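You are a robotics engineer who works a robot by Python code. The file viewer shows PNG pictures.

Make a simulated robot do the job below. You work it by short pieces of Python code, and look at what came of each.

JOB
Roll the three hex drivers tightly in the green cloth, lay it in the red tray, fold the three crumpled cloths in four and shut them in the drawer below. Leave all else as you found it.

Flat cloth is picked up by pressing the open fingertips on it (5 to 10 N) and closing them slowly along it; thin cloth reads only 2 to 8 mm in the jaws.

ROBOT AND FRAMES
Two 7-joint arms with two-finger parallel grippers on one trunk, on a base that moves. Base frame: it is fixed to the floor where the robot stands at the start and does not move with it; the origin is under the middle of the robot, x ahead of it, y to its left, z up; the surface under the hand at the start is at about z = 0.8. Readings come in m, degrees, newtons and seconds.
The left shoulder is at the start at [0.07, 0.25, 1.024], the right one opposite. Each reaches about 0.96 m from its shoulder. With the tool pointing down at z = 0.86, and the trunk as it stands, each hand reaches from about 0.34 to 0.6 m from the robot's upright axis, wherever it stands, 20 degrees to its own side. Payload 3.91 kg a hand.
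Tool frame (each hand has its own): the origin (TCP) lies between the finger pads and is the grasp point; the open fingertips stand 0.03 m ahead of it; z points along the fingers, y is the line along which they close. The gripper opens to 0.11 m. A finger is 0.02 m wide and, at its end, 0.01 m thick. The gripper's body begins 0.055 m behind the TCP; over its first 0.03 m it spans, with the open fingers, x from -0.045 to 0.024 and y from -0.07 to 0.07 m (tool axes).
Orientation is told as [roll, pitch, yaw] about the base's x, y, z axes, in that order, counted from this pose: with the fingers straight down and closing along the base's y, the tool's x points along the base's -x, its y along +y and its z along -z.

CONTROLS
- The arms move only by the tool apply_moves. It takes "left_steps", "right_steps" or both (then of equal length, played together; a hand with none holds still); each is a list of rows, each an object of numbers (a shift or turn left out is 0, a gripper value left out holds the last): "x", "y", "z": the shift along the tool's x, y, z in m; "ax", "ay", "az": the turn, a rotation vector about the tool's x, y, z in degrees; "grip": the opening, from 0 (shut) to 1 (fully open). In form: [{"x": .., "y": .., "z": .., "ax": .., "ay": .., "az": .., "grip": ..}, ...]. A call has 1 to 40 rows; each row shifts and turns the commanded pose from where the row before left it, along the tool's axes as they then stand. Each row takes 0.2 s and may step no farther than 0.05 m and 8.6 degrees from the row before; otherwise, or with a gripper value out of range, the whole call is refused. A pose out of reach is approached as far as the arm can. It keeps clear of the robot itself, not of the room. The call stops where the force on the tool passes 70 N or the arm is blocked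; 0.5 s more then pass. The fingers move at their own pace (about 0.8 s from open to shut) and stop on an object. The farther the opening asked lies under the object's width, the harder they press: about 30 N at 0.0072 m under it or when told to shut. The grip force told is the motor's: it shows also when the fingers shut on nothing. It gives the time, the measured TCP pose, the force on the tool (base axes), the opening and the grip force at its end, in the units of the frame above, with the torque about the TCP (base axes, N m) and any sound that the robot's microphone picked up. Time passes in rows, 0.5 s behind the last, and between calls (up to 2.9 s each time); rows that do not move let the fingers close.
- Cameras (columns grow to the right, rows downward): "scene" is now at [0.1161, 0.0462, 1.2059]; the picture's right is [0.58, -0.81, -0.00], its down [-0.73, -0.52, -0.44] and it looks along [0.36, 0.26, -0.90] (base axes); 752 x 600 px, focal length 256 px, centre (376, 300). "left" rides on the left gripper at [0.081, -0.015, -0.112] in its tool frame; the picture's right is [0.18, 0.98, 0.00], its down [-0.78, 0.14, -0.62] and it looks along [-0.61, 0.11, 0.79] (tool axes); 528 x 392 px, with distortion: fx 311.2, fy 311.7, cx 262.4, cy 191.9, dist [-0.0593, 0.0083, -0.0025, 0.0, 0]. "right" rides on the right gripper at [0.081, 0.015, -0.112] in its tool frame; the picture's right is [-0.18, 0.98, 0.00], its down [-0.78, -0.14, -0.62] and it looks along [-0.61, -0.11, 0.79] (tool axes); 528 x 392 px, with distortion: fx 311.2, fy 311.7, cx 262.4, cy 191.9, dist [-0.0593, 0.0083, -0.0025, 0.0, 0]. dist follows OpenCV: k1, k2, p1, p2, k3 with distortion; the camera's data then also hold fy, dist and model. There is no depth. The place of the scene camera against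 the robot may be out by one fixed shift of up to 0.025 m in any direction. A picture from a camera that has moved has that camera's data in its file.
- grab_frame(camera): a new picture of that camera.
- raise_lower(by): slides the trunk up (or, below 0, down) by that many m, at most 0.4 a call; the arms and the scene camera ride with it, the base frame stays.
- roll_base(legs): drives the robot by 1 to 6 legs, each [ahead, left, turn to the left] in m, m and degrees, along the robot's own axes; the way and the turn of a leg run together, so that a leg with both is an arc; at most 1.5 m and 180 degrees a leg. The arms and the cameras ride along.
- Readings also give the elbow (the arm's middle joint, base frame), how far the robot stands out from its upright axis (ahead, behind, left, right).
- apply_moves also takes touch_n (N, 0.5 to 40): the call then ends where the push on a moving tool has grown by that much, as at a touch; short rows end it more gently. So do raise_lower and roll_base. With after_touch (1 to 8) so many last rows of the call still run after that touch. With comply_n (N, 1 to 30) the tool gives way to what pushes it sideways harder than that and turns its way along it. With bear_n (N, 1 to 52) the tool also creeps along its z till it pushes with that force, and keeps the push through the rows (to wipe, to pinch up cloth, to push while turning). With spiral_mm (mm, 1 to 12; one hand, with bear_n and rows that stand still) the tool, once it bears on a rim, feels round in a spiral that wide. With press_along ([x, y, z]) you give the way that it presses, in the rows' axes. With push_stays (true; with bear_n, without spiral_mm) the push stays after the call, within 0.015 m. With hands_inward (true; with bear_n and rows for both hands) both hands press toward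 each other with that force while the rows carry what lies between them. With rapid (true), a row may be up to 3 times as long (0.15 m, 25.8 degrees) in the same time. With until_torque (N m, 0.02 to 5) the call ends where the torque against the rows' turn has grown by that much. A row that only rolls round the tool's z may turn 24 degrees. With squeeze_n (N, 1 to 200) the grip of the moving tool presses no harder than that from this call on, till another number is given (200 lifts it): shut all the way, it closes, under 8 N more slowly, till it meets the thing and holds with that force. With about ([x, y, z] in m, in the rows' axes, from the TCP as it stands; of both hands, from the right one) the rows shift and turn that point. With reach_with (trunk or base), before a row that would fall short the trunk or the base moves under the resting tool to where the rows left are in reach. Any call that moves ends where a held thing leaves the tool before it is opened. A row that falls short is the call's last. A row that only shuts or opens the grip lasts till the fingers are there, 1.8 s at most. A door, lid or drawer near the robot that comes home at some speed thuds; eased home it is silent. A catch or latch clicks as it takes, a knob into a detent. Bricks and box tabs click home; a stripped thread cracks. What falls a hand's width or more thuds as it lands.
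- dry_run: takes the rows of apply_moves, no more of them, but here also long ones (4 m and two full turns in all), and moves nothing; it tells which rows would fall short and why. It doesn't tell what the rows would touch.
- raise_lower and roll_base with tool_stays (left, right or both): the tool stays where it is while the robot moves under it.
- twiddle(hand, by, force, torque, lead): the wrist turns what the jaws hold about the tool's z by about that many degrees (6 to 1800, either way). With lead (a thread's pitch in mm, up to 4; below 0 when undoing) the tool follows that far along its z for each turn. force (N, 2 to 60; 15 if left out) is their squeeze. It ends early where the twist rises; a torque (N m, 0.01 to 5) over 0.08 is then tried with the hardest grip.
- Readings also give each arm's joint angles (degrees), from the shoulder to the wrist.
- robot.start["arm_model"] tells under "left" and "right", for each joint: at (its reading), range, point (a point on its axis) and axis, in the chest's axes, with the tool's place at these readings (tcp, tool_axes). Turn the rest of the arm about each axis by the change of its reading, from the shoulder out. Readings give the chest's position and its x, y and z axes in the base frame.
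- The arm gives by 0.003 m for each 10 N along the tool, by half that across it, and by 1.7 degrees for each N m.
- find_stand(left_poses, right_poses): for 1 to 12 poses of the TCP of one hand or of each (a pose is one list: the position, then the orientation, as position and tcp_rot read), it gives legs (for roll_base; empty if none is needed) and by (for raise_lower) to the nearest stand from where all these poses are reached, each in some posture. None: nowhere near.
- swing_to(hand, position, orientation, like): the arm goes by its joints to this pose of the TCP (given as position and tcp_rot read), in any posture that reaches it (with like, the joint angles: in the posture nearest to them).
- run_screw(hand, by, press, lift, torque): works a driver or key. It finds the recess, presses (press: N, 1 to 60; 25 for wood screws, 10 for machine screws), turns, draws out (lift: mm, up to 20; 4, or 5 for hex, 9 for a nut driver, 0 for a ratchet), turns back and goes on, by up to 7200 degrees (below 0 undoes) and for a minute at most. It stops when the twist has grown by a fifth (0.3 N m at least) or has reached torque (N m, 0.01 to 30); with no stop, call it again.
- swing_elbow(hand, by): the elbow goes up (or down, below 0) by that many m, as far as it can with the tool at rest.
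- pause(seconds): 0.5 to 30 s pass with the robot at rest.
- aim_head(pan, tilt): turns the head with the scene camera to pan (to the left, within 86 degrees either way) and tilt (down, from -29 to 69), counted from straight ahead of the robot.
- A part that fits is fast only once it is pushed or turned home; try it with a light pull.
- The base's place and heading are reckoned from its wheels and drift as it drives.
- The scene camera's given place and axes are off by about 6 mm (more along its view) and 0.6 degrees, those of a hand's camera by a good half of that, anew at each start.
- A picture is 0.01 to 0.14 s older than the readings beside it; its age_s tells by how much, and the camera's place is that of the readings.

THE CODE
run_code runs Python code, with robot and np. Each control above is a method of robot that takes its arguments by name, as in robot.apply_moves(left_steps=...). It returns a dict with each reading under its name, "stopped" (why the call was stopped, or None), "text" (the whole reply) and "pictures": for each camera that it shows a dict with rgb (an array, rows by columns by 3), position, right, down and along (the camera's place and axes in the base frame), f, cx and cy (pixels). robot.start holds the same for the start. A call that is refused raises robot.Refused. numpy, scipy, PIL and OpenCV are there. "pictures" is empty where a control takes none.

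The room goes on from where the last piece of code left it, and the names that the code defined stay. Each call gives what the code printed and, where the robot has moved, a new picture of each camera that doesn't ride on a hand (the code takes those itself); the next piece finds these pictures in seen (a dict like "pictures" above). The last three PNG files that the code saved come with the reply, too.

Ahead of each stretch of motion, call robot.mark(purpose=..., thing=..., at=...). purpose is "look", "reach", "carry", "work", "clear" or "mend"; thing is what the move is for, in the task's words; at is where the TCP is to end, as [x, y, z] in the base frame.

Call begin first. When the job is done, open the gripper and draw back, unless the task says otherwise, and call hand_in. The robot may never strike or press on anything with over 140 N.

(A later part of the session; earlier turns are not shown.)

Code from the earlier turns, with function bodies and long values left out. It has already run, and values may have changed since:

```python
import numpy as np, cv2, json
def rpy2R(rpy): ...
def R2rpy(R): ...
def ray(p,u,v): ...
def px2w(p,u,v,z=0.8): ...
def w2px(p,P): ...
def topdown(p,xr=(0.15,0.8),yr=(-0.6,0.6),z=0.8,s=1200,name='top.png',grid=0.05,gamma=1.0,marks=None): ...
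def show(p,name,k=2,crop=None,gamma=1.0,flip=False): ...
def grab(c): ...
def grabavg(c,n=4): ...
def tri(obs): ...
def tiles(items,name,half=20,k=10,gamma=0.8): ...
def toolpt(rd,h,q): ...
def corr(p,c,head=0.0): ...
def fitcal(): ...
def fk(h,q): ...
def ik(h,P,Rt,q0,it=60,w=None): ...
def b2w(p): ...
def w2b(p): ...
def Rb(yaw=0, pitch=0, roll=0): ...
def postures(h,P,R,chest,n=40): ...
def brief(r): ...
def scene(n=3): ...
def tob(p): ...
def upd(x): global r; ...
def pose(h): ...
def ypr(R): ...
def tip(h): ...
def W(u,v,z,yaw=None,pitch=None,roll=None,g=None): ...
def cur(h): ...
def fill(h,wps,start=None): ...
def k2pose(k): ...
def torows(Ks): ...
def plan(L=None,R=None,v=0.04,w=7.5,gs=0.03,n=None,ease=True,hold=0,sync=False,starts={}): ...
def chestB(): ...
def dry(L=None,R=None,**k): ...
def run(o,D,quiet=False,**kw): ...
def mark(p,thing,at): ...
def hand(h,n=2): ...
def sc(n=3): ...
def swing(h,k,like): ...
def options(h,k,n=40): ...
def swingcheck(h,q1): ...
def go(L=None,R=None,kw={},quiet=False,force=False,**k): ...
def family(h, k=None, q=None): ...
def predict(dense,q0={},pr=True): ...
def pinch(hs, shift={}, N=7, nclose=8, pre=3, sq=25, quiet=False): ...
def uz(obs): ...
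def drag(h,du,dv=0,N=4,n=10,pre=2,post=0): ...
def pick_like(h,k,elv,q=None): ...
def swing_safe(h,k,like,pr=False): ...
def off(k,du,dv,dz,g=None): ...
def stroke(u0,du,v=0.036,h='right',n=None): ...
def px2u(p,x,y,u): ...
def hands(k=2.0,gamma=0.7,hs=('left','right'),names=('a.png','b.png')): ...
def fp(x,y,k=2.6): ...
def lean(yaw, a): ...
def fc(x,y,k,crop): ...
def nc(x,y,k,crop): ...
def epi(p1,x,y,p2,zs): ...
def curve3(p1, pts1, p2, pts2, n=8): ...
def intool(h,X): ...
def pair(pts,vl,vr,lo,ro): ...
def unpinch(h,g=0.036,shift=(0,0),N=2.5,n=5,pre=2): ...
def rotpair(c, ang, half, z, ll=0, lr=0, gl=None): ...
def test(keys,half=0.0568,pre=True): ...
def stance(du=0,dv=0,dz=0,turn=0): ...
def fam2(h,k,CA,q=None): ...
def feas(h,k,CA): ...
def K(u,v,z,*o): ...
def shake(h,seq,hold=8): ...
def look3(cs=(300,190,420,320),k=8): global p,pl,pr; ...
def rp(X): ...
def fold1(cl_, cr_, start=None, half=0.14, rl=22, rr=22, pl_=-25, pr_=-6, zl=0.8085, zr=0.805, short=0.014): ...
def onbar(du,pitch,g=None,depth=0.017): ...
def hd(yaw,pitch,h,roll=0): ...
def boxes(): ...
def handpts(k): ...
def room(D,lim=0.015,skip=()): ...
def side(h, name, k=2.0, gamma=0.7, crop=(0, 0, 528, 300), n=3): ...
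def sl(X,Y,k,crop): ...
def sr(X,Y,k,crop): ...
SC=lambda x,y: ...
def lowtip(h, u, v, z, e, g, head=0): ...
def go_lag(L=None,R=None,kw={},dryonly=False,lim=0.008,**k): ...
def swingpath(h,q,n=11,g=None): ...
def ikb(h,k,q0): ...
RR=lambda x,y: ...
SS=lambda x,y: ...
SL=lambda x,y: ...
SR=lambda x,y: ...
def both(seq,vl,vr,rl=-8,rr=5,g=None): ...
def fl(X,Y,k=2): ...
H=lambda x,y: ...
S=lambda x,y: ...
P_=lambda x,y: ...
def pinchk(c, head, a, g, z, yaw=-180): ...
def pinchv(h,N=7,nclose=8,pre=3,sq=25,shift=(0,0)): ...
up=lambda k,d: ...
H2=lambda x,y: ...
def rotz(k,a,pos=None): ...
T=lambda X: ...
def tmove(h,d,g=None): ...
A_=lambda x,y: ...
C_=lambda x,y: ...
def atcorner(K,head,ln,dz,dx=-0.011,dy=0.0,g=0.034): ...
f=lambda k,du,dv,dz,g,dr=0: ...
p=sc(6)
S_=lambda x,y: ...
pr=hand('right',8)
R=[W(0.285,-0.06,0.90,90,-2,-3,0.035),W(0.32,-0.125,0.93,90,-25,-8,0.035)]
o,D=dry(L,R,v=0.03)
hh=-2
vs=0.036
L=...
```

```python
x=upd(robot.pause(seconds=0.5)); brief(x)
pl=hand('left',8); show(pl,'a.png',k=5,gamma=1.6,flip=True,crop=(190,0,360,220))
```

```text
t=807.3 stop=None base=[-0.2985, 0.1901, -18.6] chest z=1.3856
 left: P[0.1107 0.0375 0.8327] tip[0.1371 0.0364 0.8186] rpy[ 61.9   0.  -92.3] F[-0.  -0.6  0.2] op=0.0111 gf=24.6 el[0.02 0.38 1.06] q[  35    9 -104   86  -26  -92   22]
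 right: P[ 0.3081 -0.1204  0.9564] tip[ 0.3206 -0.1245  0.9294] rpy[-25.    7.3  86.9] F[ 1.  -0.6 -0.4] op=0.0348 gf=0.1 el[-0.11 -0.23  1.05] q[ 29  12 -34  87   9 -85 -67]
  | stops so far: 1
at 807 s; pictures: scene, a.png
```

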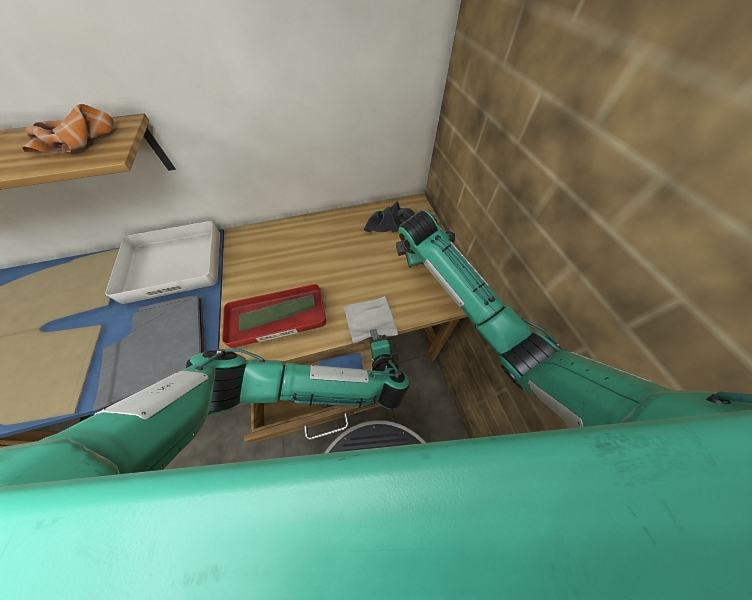

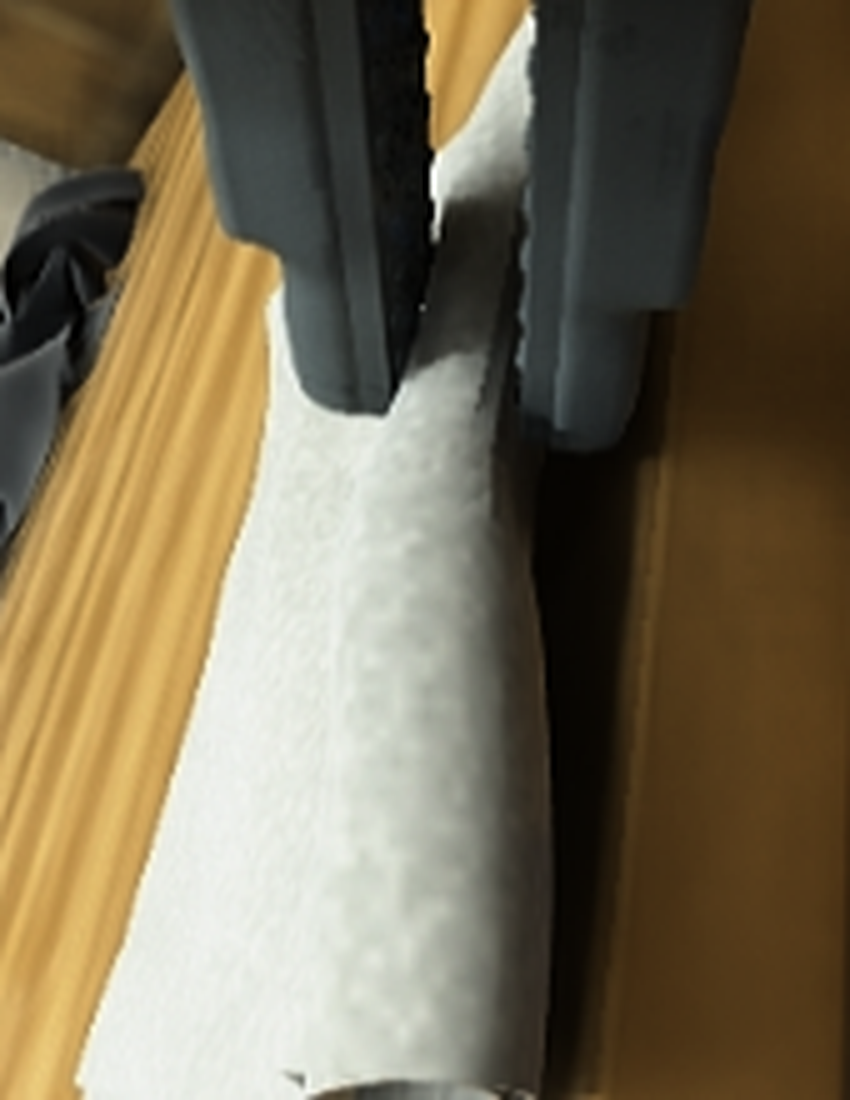

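```python
A=[W(0.139,0.038,0.865,-90,-50,-2,0),W(0.158,0.044,0.925,-88,-28,-1,0),W(0.16,0.06,0.968,-80,-12,0,0)]
mark('carry','white cloth',[0.055,0.25,0.735])
go(A,v=0.014,w=5,hold=2)
look3(cs=(280,220,460,400),k=5)
show(pl,'a.png',k=2,gamma=1.1,flip=True); show(pr,'b.png',k=2,gamma=0.8,flip=True)
```

```text
t=810.8 stop=None base=[-0.2985, 0.1901, -18.6] chest z=1.385
 left: P[0.1537 0.0594 0.9969] tip[0.16   0.0594 0.9676] rpy[ 12.   -2.1 -80.2] F[ 0.1 -0.6 -0.5] op=0.0108 gf=23.8 el[0.07 0.42 1.1 ] q[  43   16  -69  107   34 -103    3]
 right: P[ 0.3081 -0.1202  0.9565] tip[ 0.3206 -0.1243  0.9295] rpy[-25.    7.3  86.9] F[ 1.  -0.7 -0.4] op=0.0348 gf=0.2 el[-0.11 -0.23  1.05] q[ 29  12 -34  87   9 -85 -67]
  | left joints allow a turn about the tool's z of: [210.0, -160.0]
  | stops so far: 1
at 812 s; pictures: scene, c.png, a.png, b.png
```

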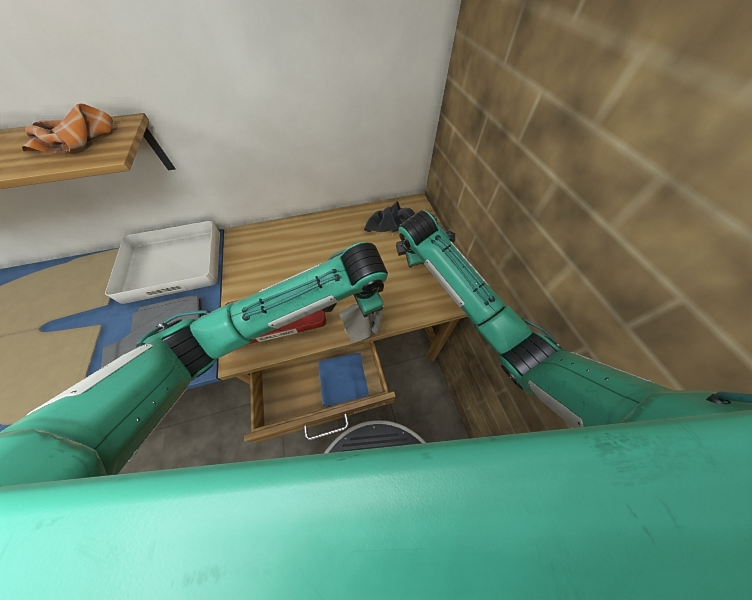

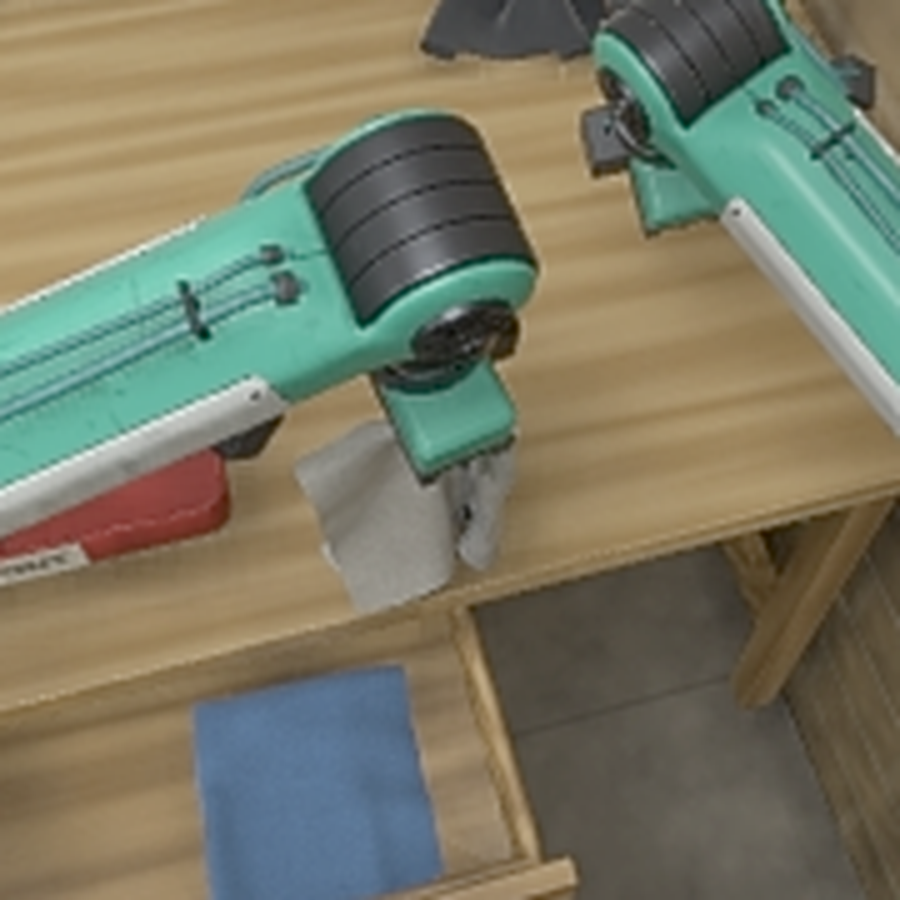

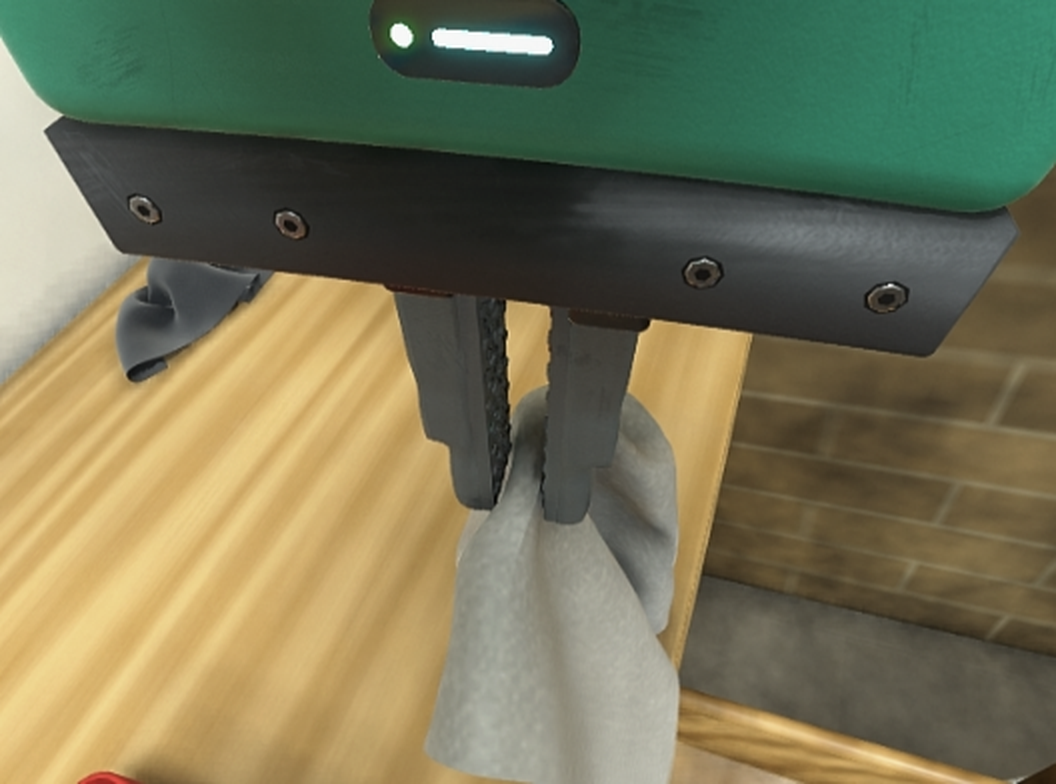

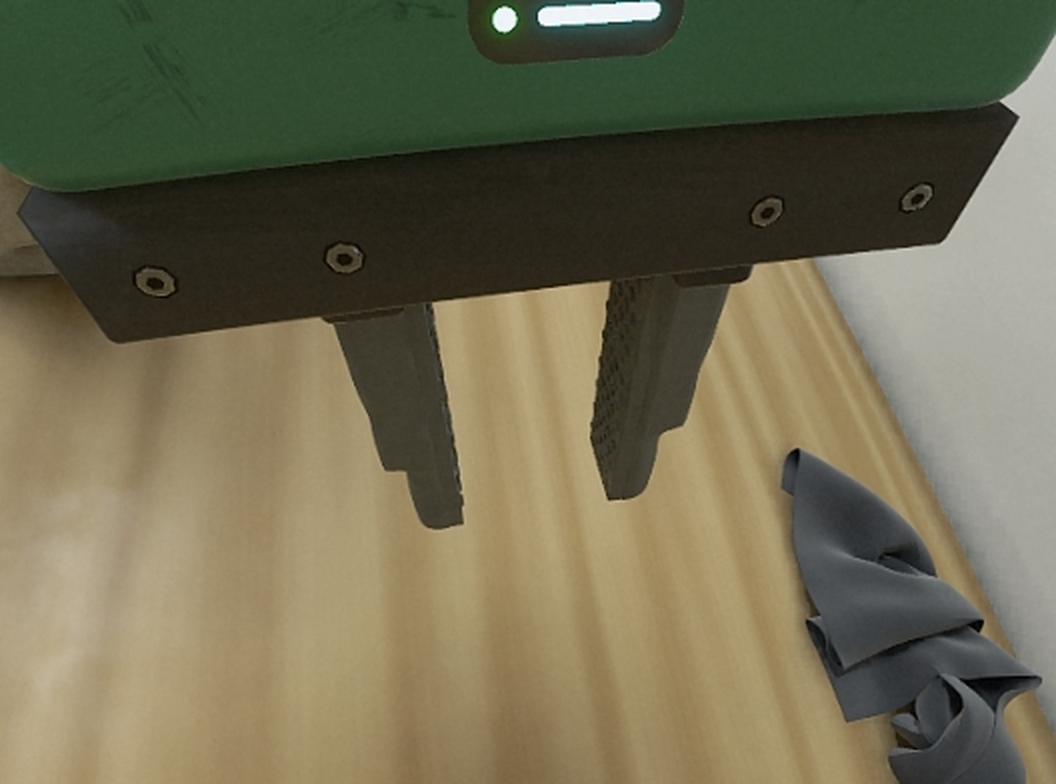

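```python
p=sc(16); pr=hand('right',8); pl=hand('left',6)
show(p,'a.png',k=14,gamma=0.7,crop=(330,290,400,355)); show(pr,'b.png',k=6,gamma=0.6,flip=True,crop=(420,190,528,330))
print(pr['position'],px2w(pr,528-15,392-275/2,0.802),px2w(pr,528-15,392-275/2,0.83))
for X in ([0.16,0.06,0.834],[0.16,0.13,0.834],[0.16,-0.01,0.834],[0.16,0.06,0.802],[0.16,0.13,0.802],[0.16,-0.01,0.802]): print(X,((w2px(p,np.array(X))-[330,290])*14).round(),((np.array([528,330])-w2px(pr,np.array(X)))*6).round())
```

```text
[ 0.24263509 -0.18407516  1.0609    ] [0.16460477 0.02799788 0.802     ] [0.17304374 0.00506221 0.83      ]
[0.16, 0.06, 0.834] [486. 512.] [ 72. 127.]
[0.16, 0.13, 0.834] [175. 592.] [ 186. -159.]
[0.16, -0.01, 0.834] [790. 435.] [-71. 508.]
[0.16, 0.06, 0.802] [491. 574.] [105. 291.]
[0.16, 0.13, 0.802] [190. 651.] [205.   7.]
[0.16, -0.01, 0.802] [784. 498.] [-17. 661.]
at 812 s; pictures: a.png, b.png
```

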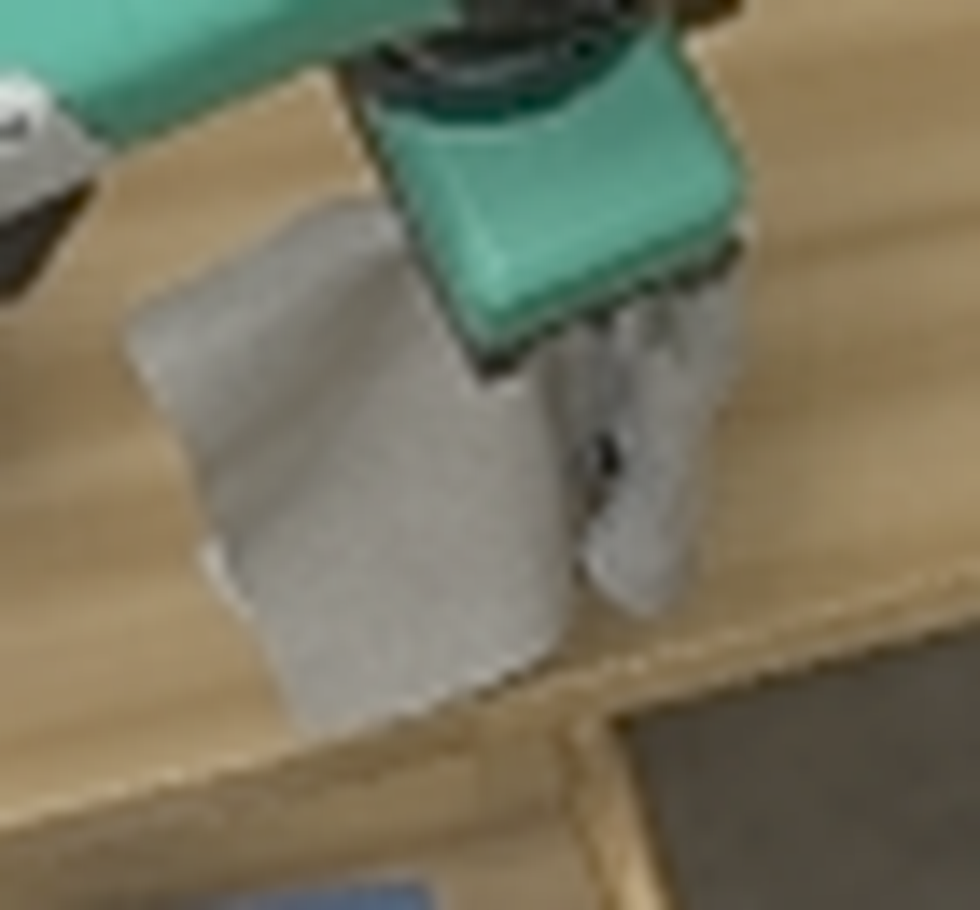

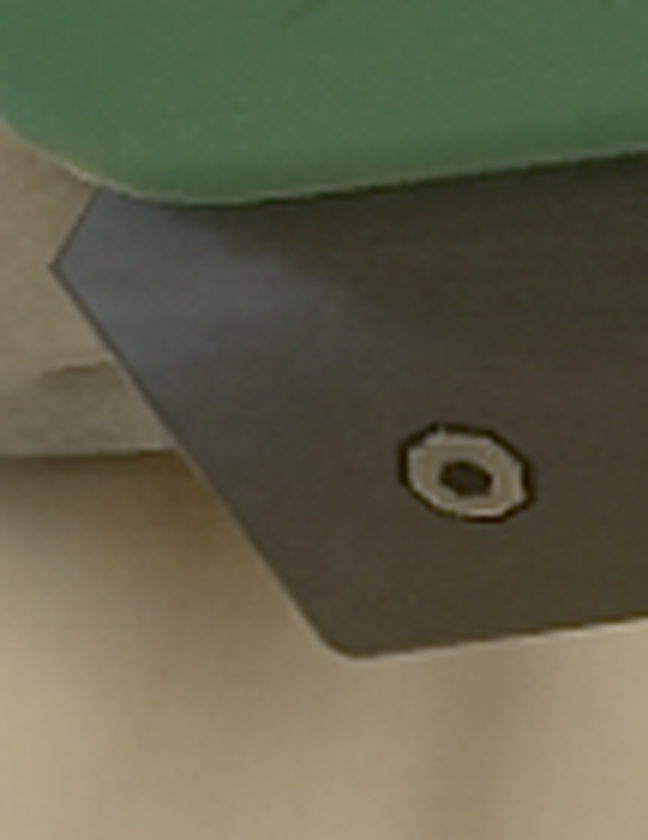

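```python
A=[W(0.095,0.12,0.98,-62,-4,0,0),W(0.06,0.24,0.98,-45,0,0,0),W(0.054,0.33,0.975,-35,0,0,0)]
B=[W(0.053,0.335,0.90,-32,0,0),W(0.053,0.36,0.868,-12,0,0),W(0.053,0.385,0.848,0,0,0)]
C=[W(0.053,0.378,0.828,0,0,2),W(0.053,0.35,0.803,0,0,7),W(0.053,0.318,0.772,0,0,14),W(0.056,0.285,0.736,0,0,23),W(0.058,0.262,0.71,0,0,28)]
o,D=dry(A+B+C,v=0.025); room(D,0.03)
go(A,v=0.018,w=5,hold=3)
pl=hand('left',4); p=sc(12)
show(pl,'a.png',k=2,gamma=1.1,flip=True); show(p,'b.png',k=8,gamma=0.7,crop=(210,330,330,440))
```

```text
32 rows: every row is in reach
 model left err 0.0002 elbow v 0.42 0.68 zmin 1.01 j6 112 end [-0.11  0.47  1.01] [  11.   19.  -57.   86.    7. -101.   63.]
  shelf distance 0.455
  left {'body/bench': (0.028, 32), 'fingers/drawer floor': (0.0158, 32)}
t=816.6 stop=None base=[-0.2985, 0.1901, -18.6] chest z=1.3851
 left: P[0.0533 0.3295 1.0058] tip[0.0532 0.3295 0.9758] rpy[  0.    0.1 -35. ] F[-0.  -0.5 -0.7] op=0.0105 gf=23.0 el[-0.03  0.69  1.21] q[ 31  60 -63 136  52 -90  44]
 right: P[ 0.3082 -0.1188  0.9567] tip[ 0.3207 -0.1229  0.9297] rpy[-25.    7.4  86.9] F[ 1.2 -0.6 -0.6] op=0.0348 gf=0.1 el[-0.11 -0.23  1.05] q[ 29  12 -34  87   9 -85 -67]
  | left joints allow a turn about the tool's z of: [230.0, -150.0]
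  | stops so far: 1
at 817 s; pictures: scene, a.png, b.png
```

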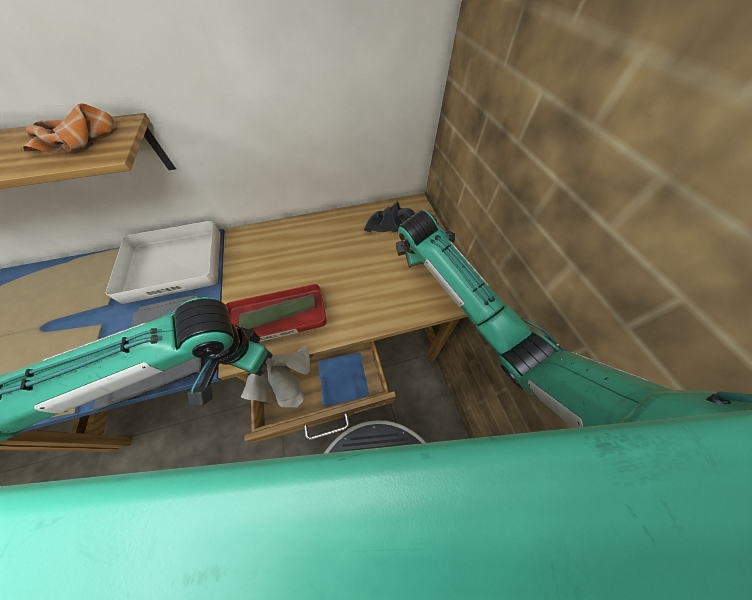

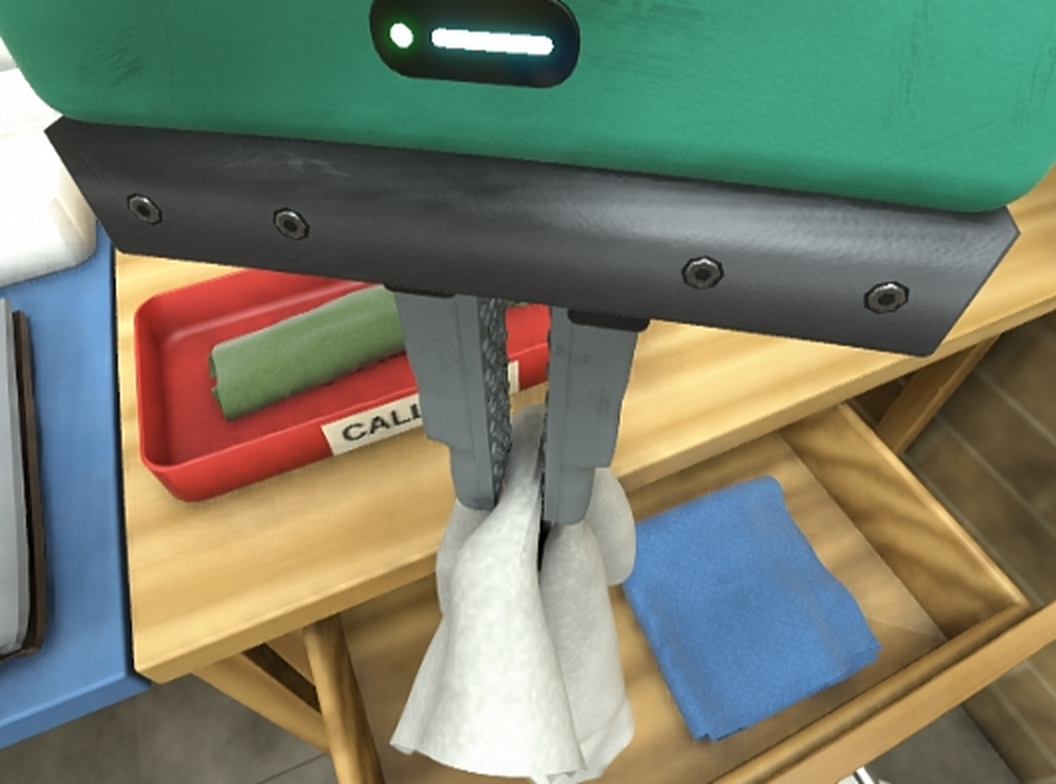

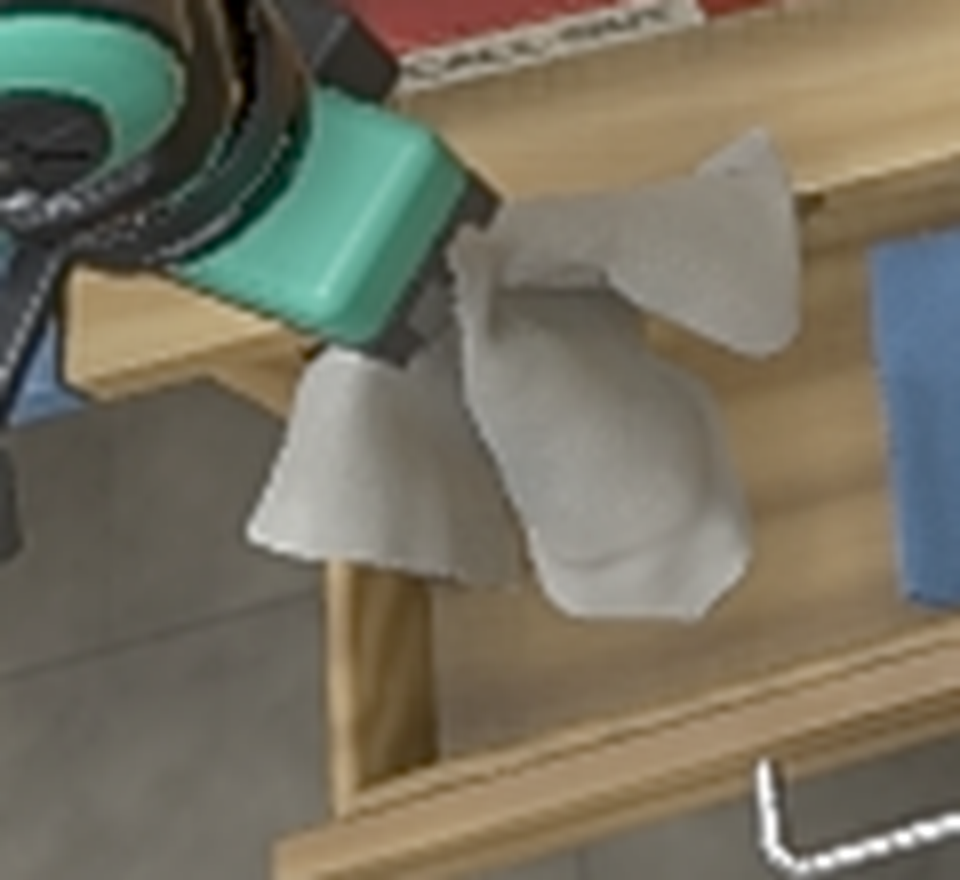

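```python
L=[W(0.10,0.20,1.0,-55,-3,0,0),W(0.22,0.07,1.005,-80,-4,0),W(0.35,0.04,0.99,-90,-4,0),W(0.375,0.04,0.965,-90,-4,0)]
R=[W(0.22,-0.13,0.92,90,-40,-12,0.045),W(0.12,-0.125,0.88,*hd(90,-56,-14),0.05),W(0.06,-0.115,0.85,*hd(90,-63,-12),0.05)]
o,D=dry(L,R,v=0.025); room(D,0.03)
Lb=[W(0.345,0.04,0.935,-90,-12,0),W(0.295,0.04,0.90,-90,-26,0),W(0.235,0.04,0.862,-90,-42,0),W(0.175,0.04,0.832,-90,-54,-3),W(0.118,0.04,0.818,-90,-60,-5)]
o,D=dry(L+Lb,R+[R[-1]]*4,v=0.03); room(D,0.03)
```

```text
21 rows: every row is in reach
 model left err 0.0002 elbow v 0.34 0.69 zmin 1.15 j6 102 end [0.15 0.34 1.22] [ 64.   7. -73.  58.  58. -85. -31.]
 model right err 0.0001 elbow v -0.26 -0.22 zmin 1.01 j6 85 end [-0.46 -0.23  1.04] [-24.  22. -31. 111. -54. -39. -18.]
 GUARD ['right elbow at wall']
  shelf distance 0.382
  left {}
  right {}
  hands apart 0.098 12
29 rows: every row is in reach
 model left err 0.0001 elbow v 0.35 0.69 zmin 1.07 j6 102 end [0.03 0.39 1.07] [  38.   10. -109.   90.  -23.  -92.   27.]
 model right err 0.0001 elbow v -0.26 -0.22 zmin 1.01 j6 85 end [-0.46 -0.23  1.04] [-24.  22. -31. 111. -54. -39. -18.]
 GUARD ['right elbow at wall']
  shelf distance 0.382
  left {'fingers/bench': (0.0121, 28)}
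  right {}
  hands apart 0.049 29
at 817 s; pictures: scene
```

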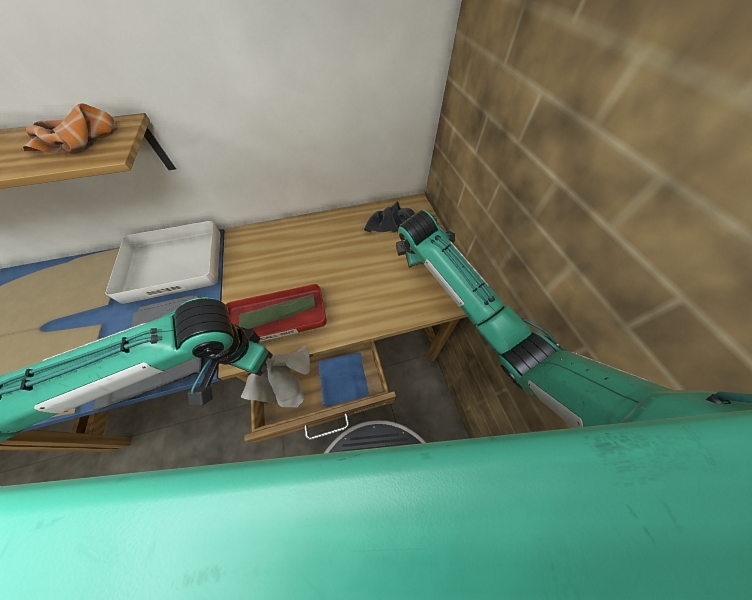

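```python
R=[W(0.22,-0.115,0.92,90,-40,-14,0.045),W(0.12,-0.11,0.88,*hd(90,-56,-17),0.05),W(0.06,-0.108,0.85,*hd(90,-63,-14),0.05)]
o,D=dry(L,R,v=0.022); room(D,0.03)
mark('mend','white cloth: flatten the packet',[0.095,0.04,0.833])
go(L,R,v=0.022,hold=3)
pl=hand('left',4); p=sc(12); pr=hand('right',4)
show(pl,'a.png',k=2,gamma=1.1,flip=True); show(p,'b.png',k=8,gamma=0.7,crop=(300,210,420,320)); show(pr,'c.png',k=2,gamma=0.8,flip=True)
```

```text
24 rows: every row is in reach
 model left err 0.0001 elbow v 0.34 0.69 zmin 1.15 j6 102 end [0.15 0.34 1.22] [ 64.   7. -73.  58.  58. -85. -31.]
 model right err 0.0002 elbow v -0.25 -0.22 zmin 1.01 j6 85 end [-0.44 -0.25  1.03] [-20.  24. -37. 111. -56. -46. -13.]
  shelf distance 0.382
  left {}
  right {}
  hands apart 0.081 14
t=823.0 stop=None base=[-0.2985, 0.1901, -18.6] chest z=1.3853
 left: P[0.3735 0.0404 0.9956] tip[0.3756 0.0404 0.9657] rpy[  4.1   0.1 -90. ] F[ 0.  -0.3 -0.5] op=0.0108 gf=23.6 el[0.15 0.35 1.22] q[ 64   8 -74  60  58 -85 -31]
 right: P[ 0.0344 -0.1009  0.8632] tip[ 0.0603 -0.1076  0.8495] rpy[-62.9  -0.4  75.4] F[ 1.5 -1.3 -0.5] op=0.0489 gf=0.1 el[-0.44 -0.24  1.03] q[-21  24 -36 111 -56 -46 -13]
  | left joints allow a turn about the tool's z of: [140.0, -230.0]
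  | right joints allow a turn about the tool's z of: [130.0, -220.0]
  | stops so far: 1
at 823 s; pictures: scene, a.png, b.png, c.png
```

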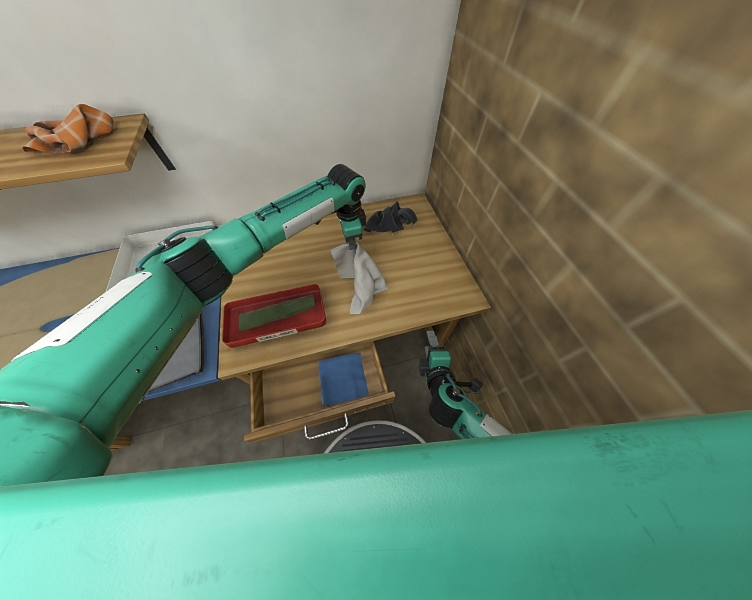

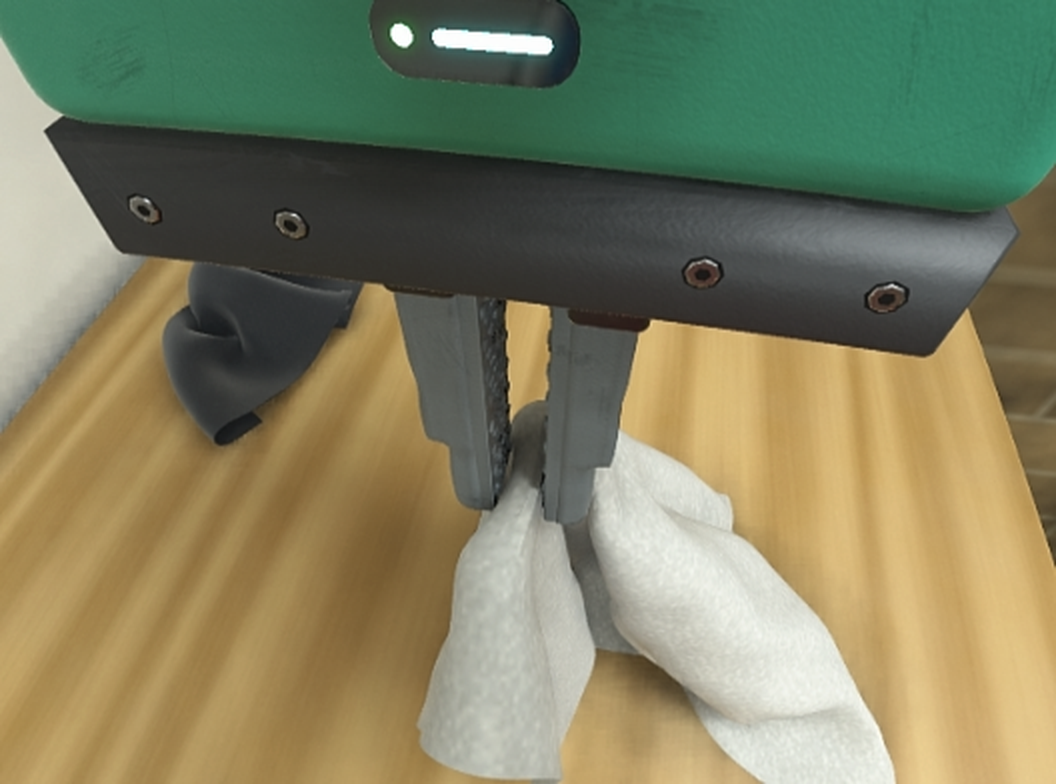

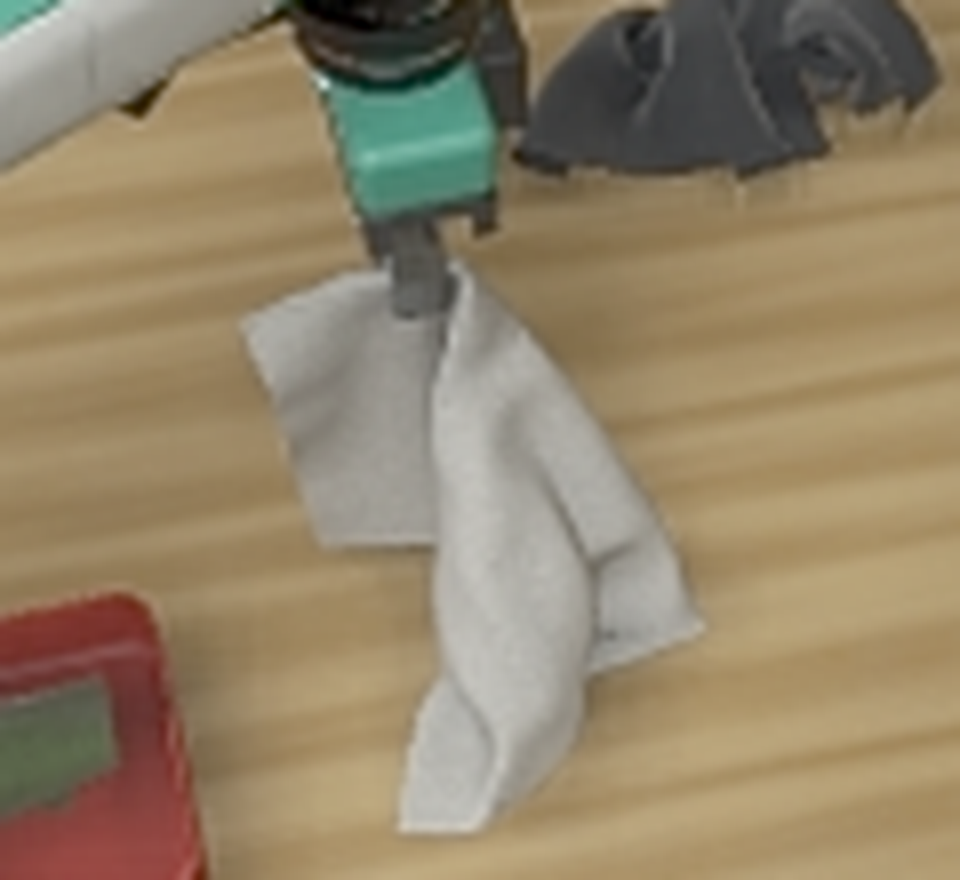

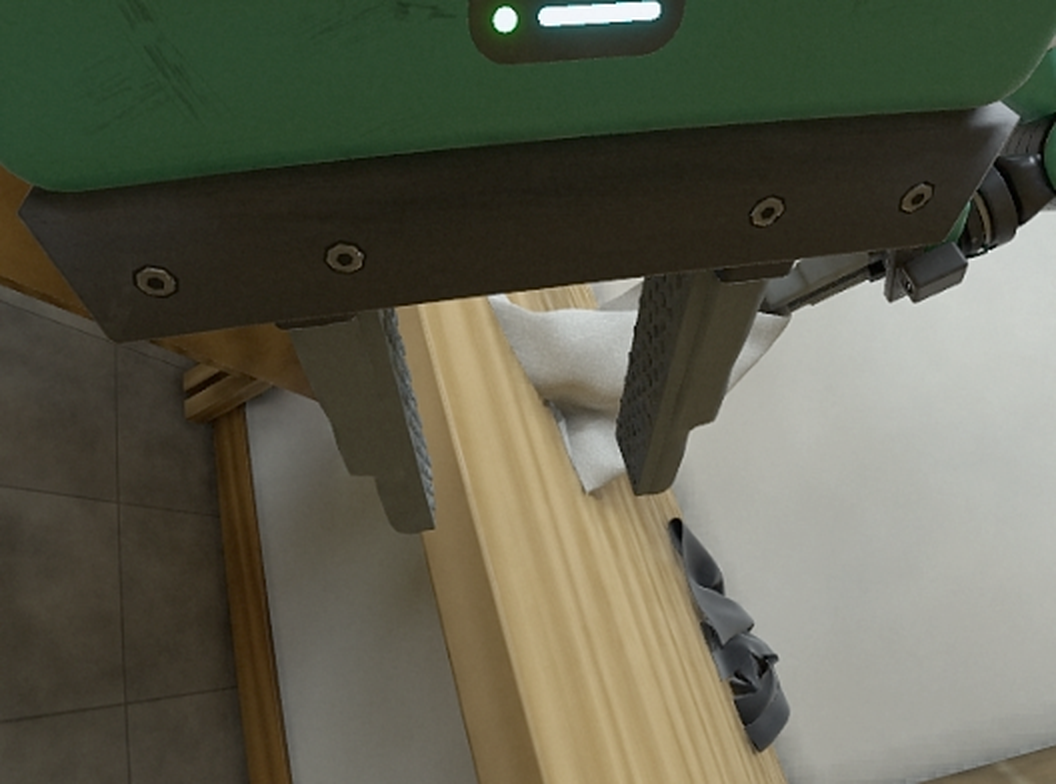

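```python
p=sc(16); pl=hand('left',6)
topdown(p,(0.16,0.46),(-0.12,0.18),0.803,3000,'a.png',0.02,1.1); show(pl,'b.png',k=3,gamma=1.4,flip=True,crop=(60,0,350,220))
```

```text
at 823 s; pictures: a.png, b.png
```

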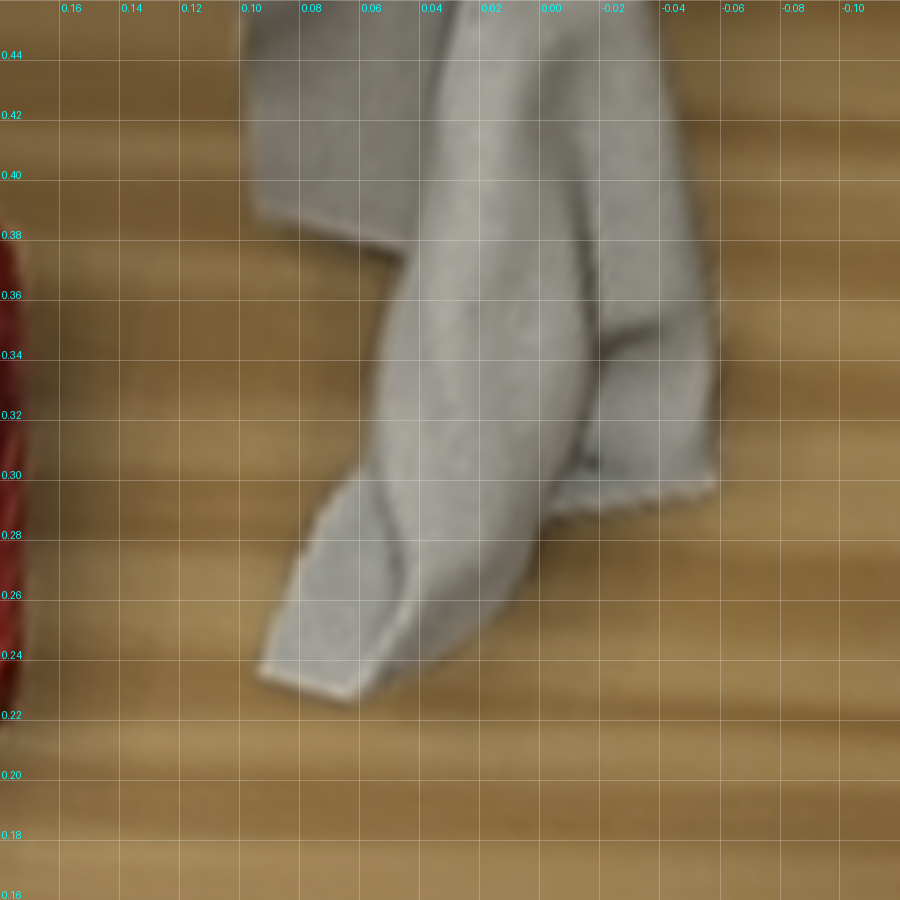

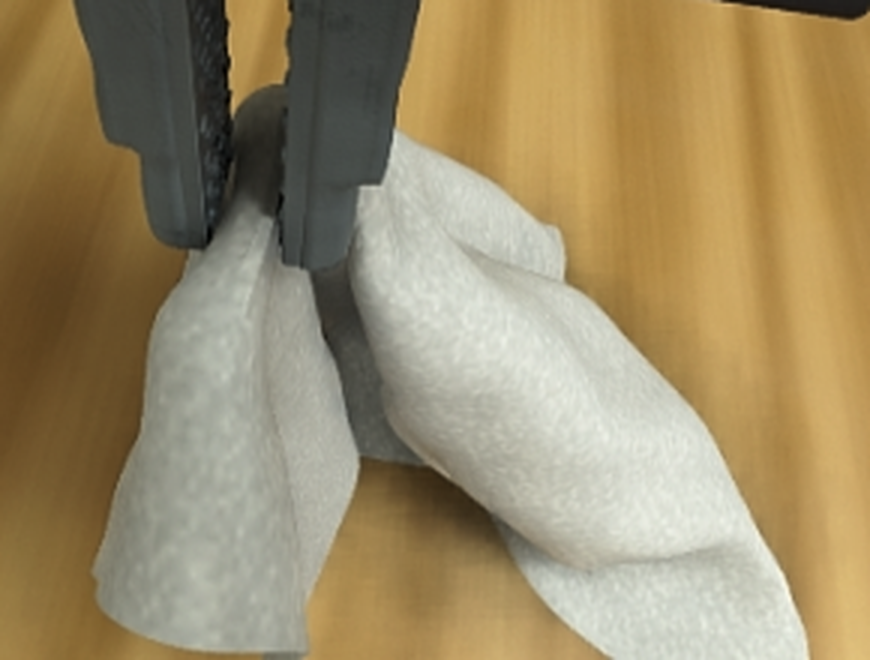

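```python
L=[W(0.37,0.045,1.08,-95,-18,-5),W(0.35,0.05,1.18,-100,-32,-12),W(0.345,0.05,1.235,-100,-38,-15)]
R=[W(0.09,-0.08,0.89,65,-64,-8,0.045),W(0.15,-0.04,0.94,28,-68,0,0.04),W(0.20,-0.01,0.965,*hd(0,-70,8),0.036)]
o,D=dry(L,R,v=0.025); room(D,0.03)
mark('mend','white cloth: fold anew',[0.18,-0.015,0.975])
go(L,R,v=0.025,hold=5)
pl=hand('left',2); pr=hand('right',2); p=sc(4)
show(pr,'a.png',k=2,gamma=0.8,flip=True); show(p,'b.png',k=6,crop=(280,140,430,310),gamma=0.9); show(pl,'c.png',k=2,gamma=1.0,flip=True)
```

```text
13 rows: every row is in reach
 model left err 0.0001 elbow v 0.34 0.46 zmin 1.22 j6 86 end [0.17 0.46 1.3 ] [ 75.  25. -70. 105.  45. -86. -23.]
 model right err 0.0001 elbow v -0.24 -0.16 zmin 0.99 j6 46 end [-0.35 -0.16  0.99] [ -9.   8. -28. 113. -16. -33.  20.]
  shelf distance 0.351
  left {}
  right {}
  hands apart 0.24 8
t=827.4 stop=None base=[-0.2985, 0.1901, -18.6] chest z=1.3852
 left: P[0.3269 0.0596 1.2574] tip[0.3447 0.0519 1.2345] rpy[  40.    -5.2 -107.2] F[ 0.2 -0.7 -0.4] op=0.0111 gf=24.2 el[0.17 0.46 1.3 ] q[ 76  25 -70 105  45 -87 -23]
 right: P[ 0.1714 -0.013   0.9752] tip[ 0.1993 -0.009   0.965 ] rpy[ -0.7 -70.1   8.9] F[ 0.9 -1.8 -0.6] op=0.0369 gf=0.0 el[-0.36 -0.16  0.99] q[ -9   9 -28 113 -16 -32  20]
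  | left joints allow a turn about the tool's z of: [190.0, -230.0]
  | right joints allow a turn about the tool's z of: [70.0, -310.0]
  | stops so far: 1
at 828 s; pictures: scene, a.png, b.png, c.png
```

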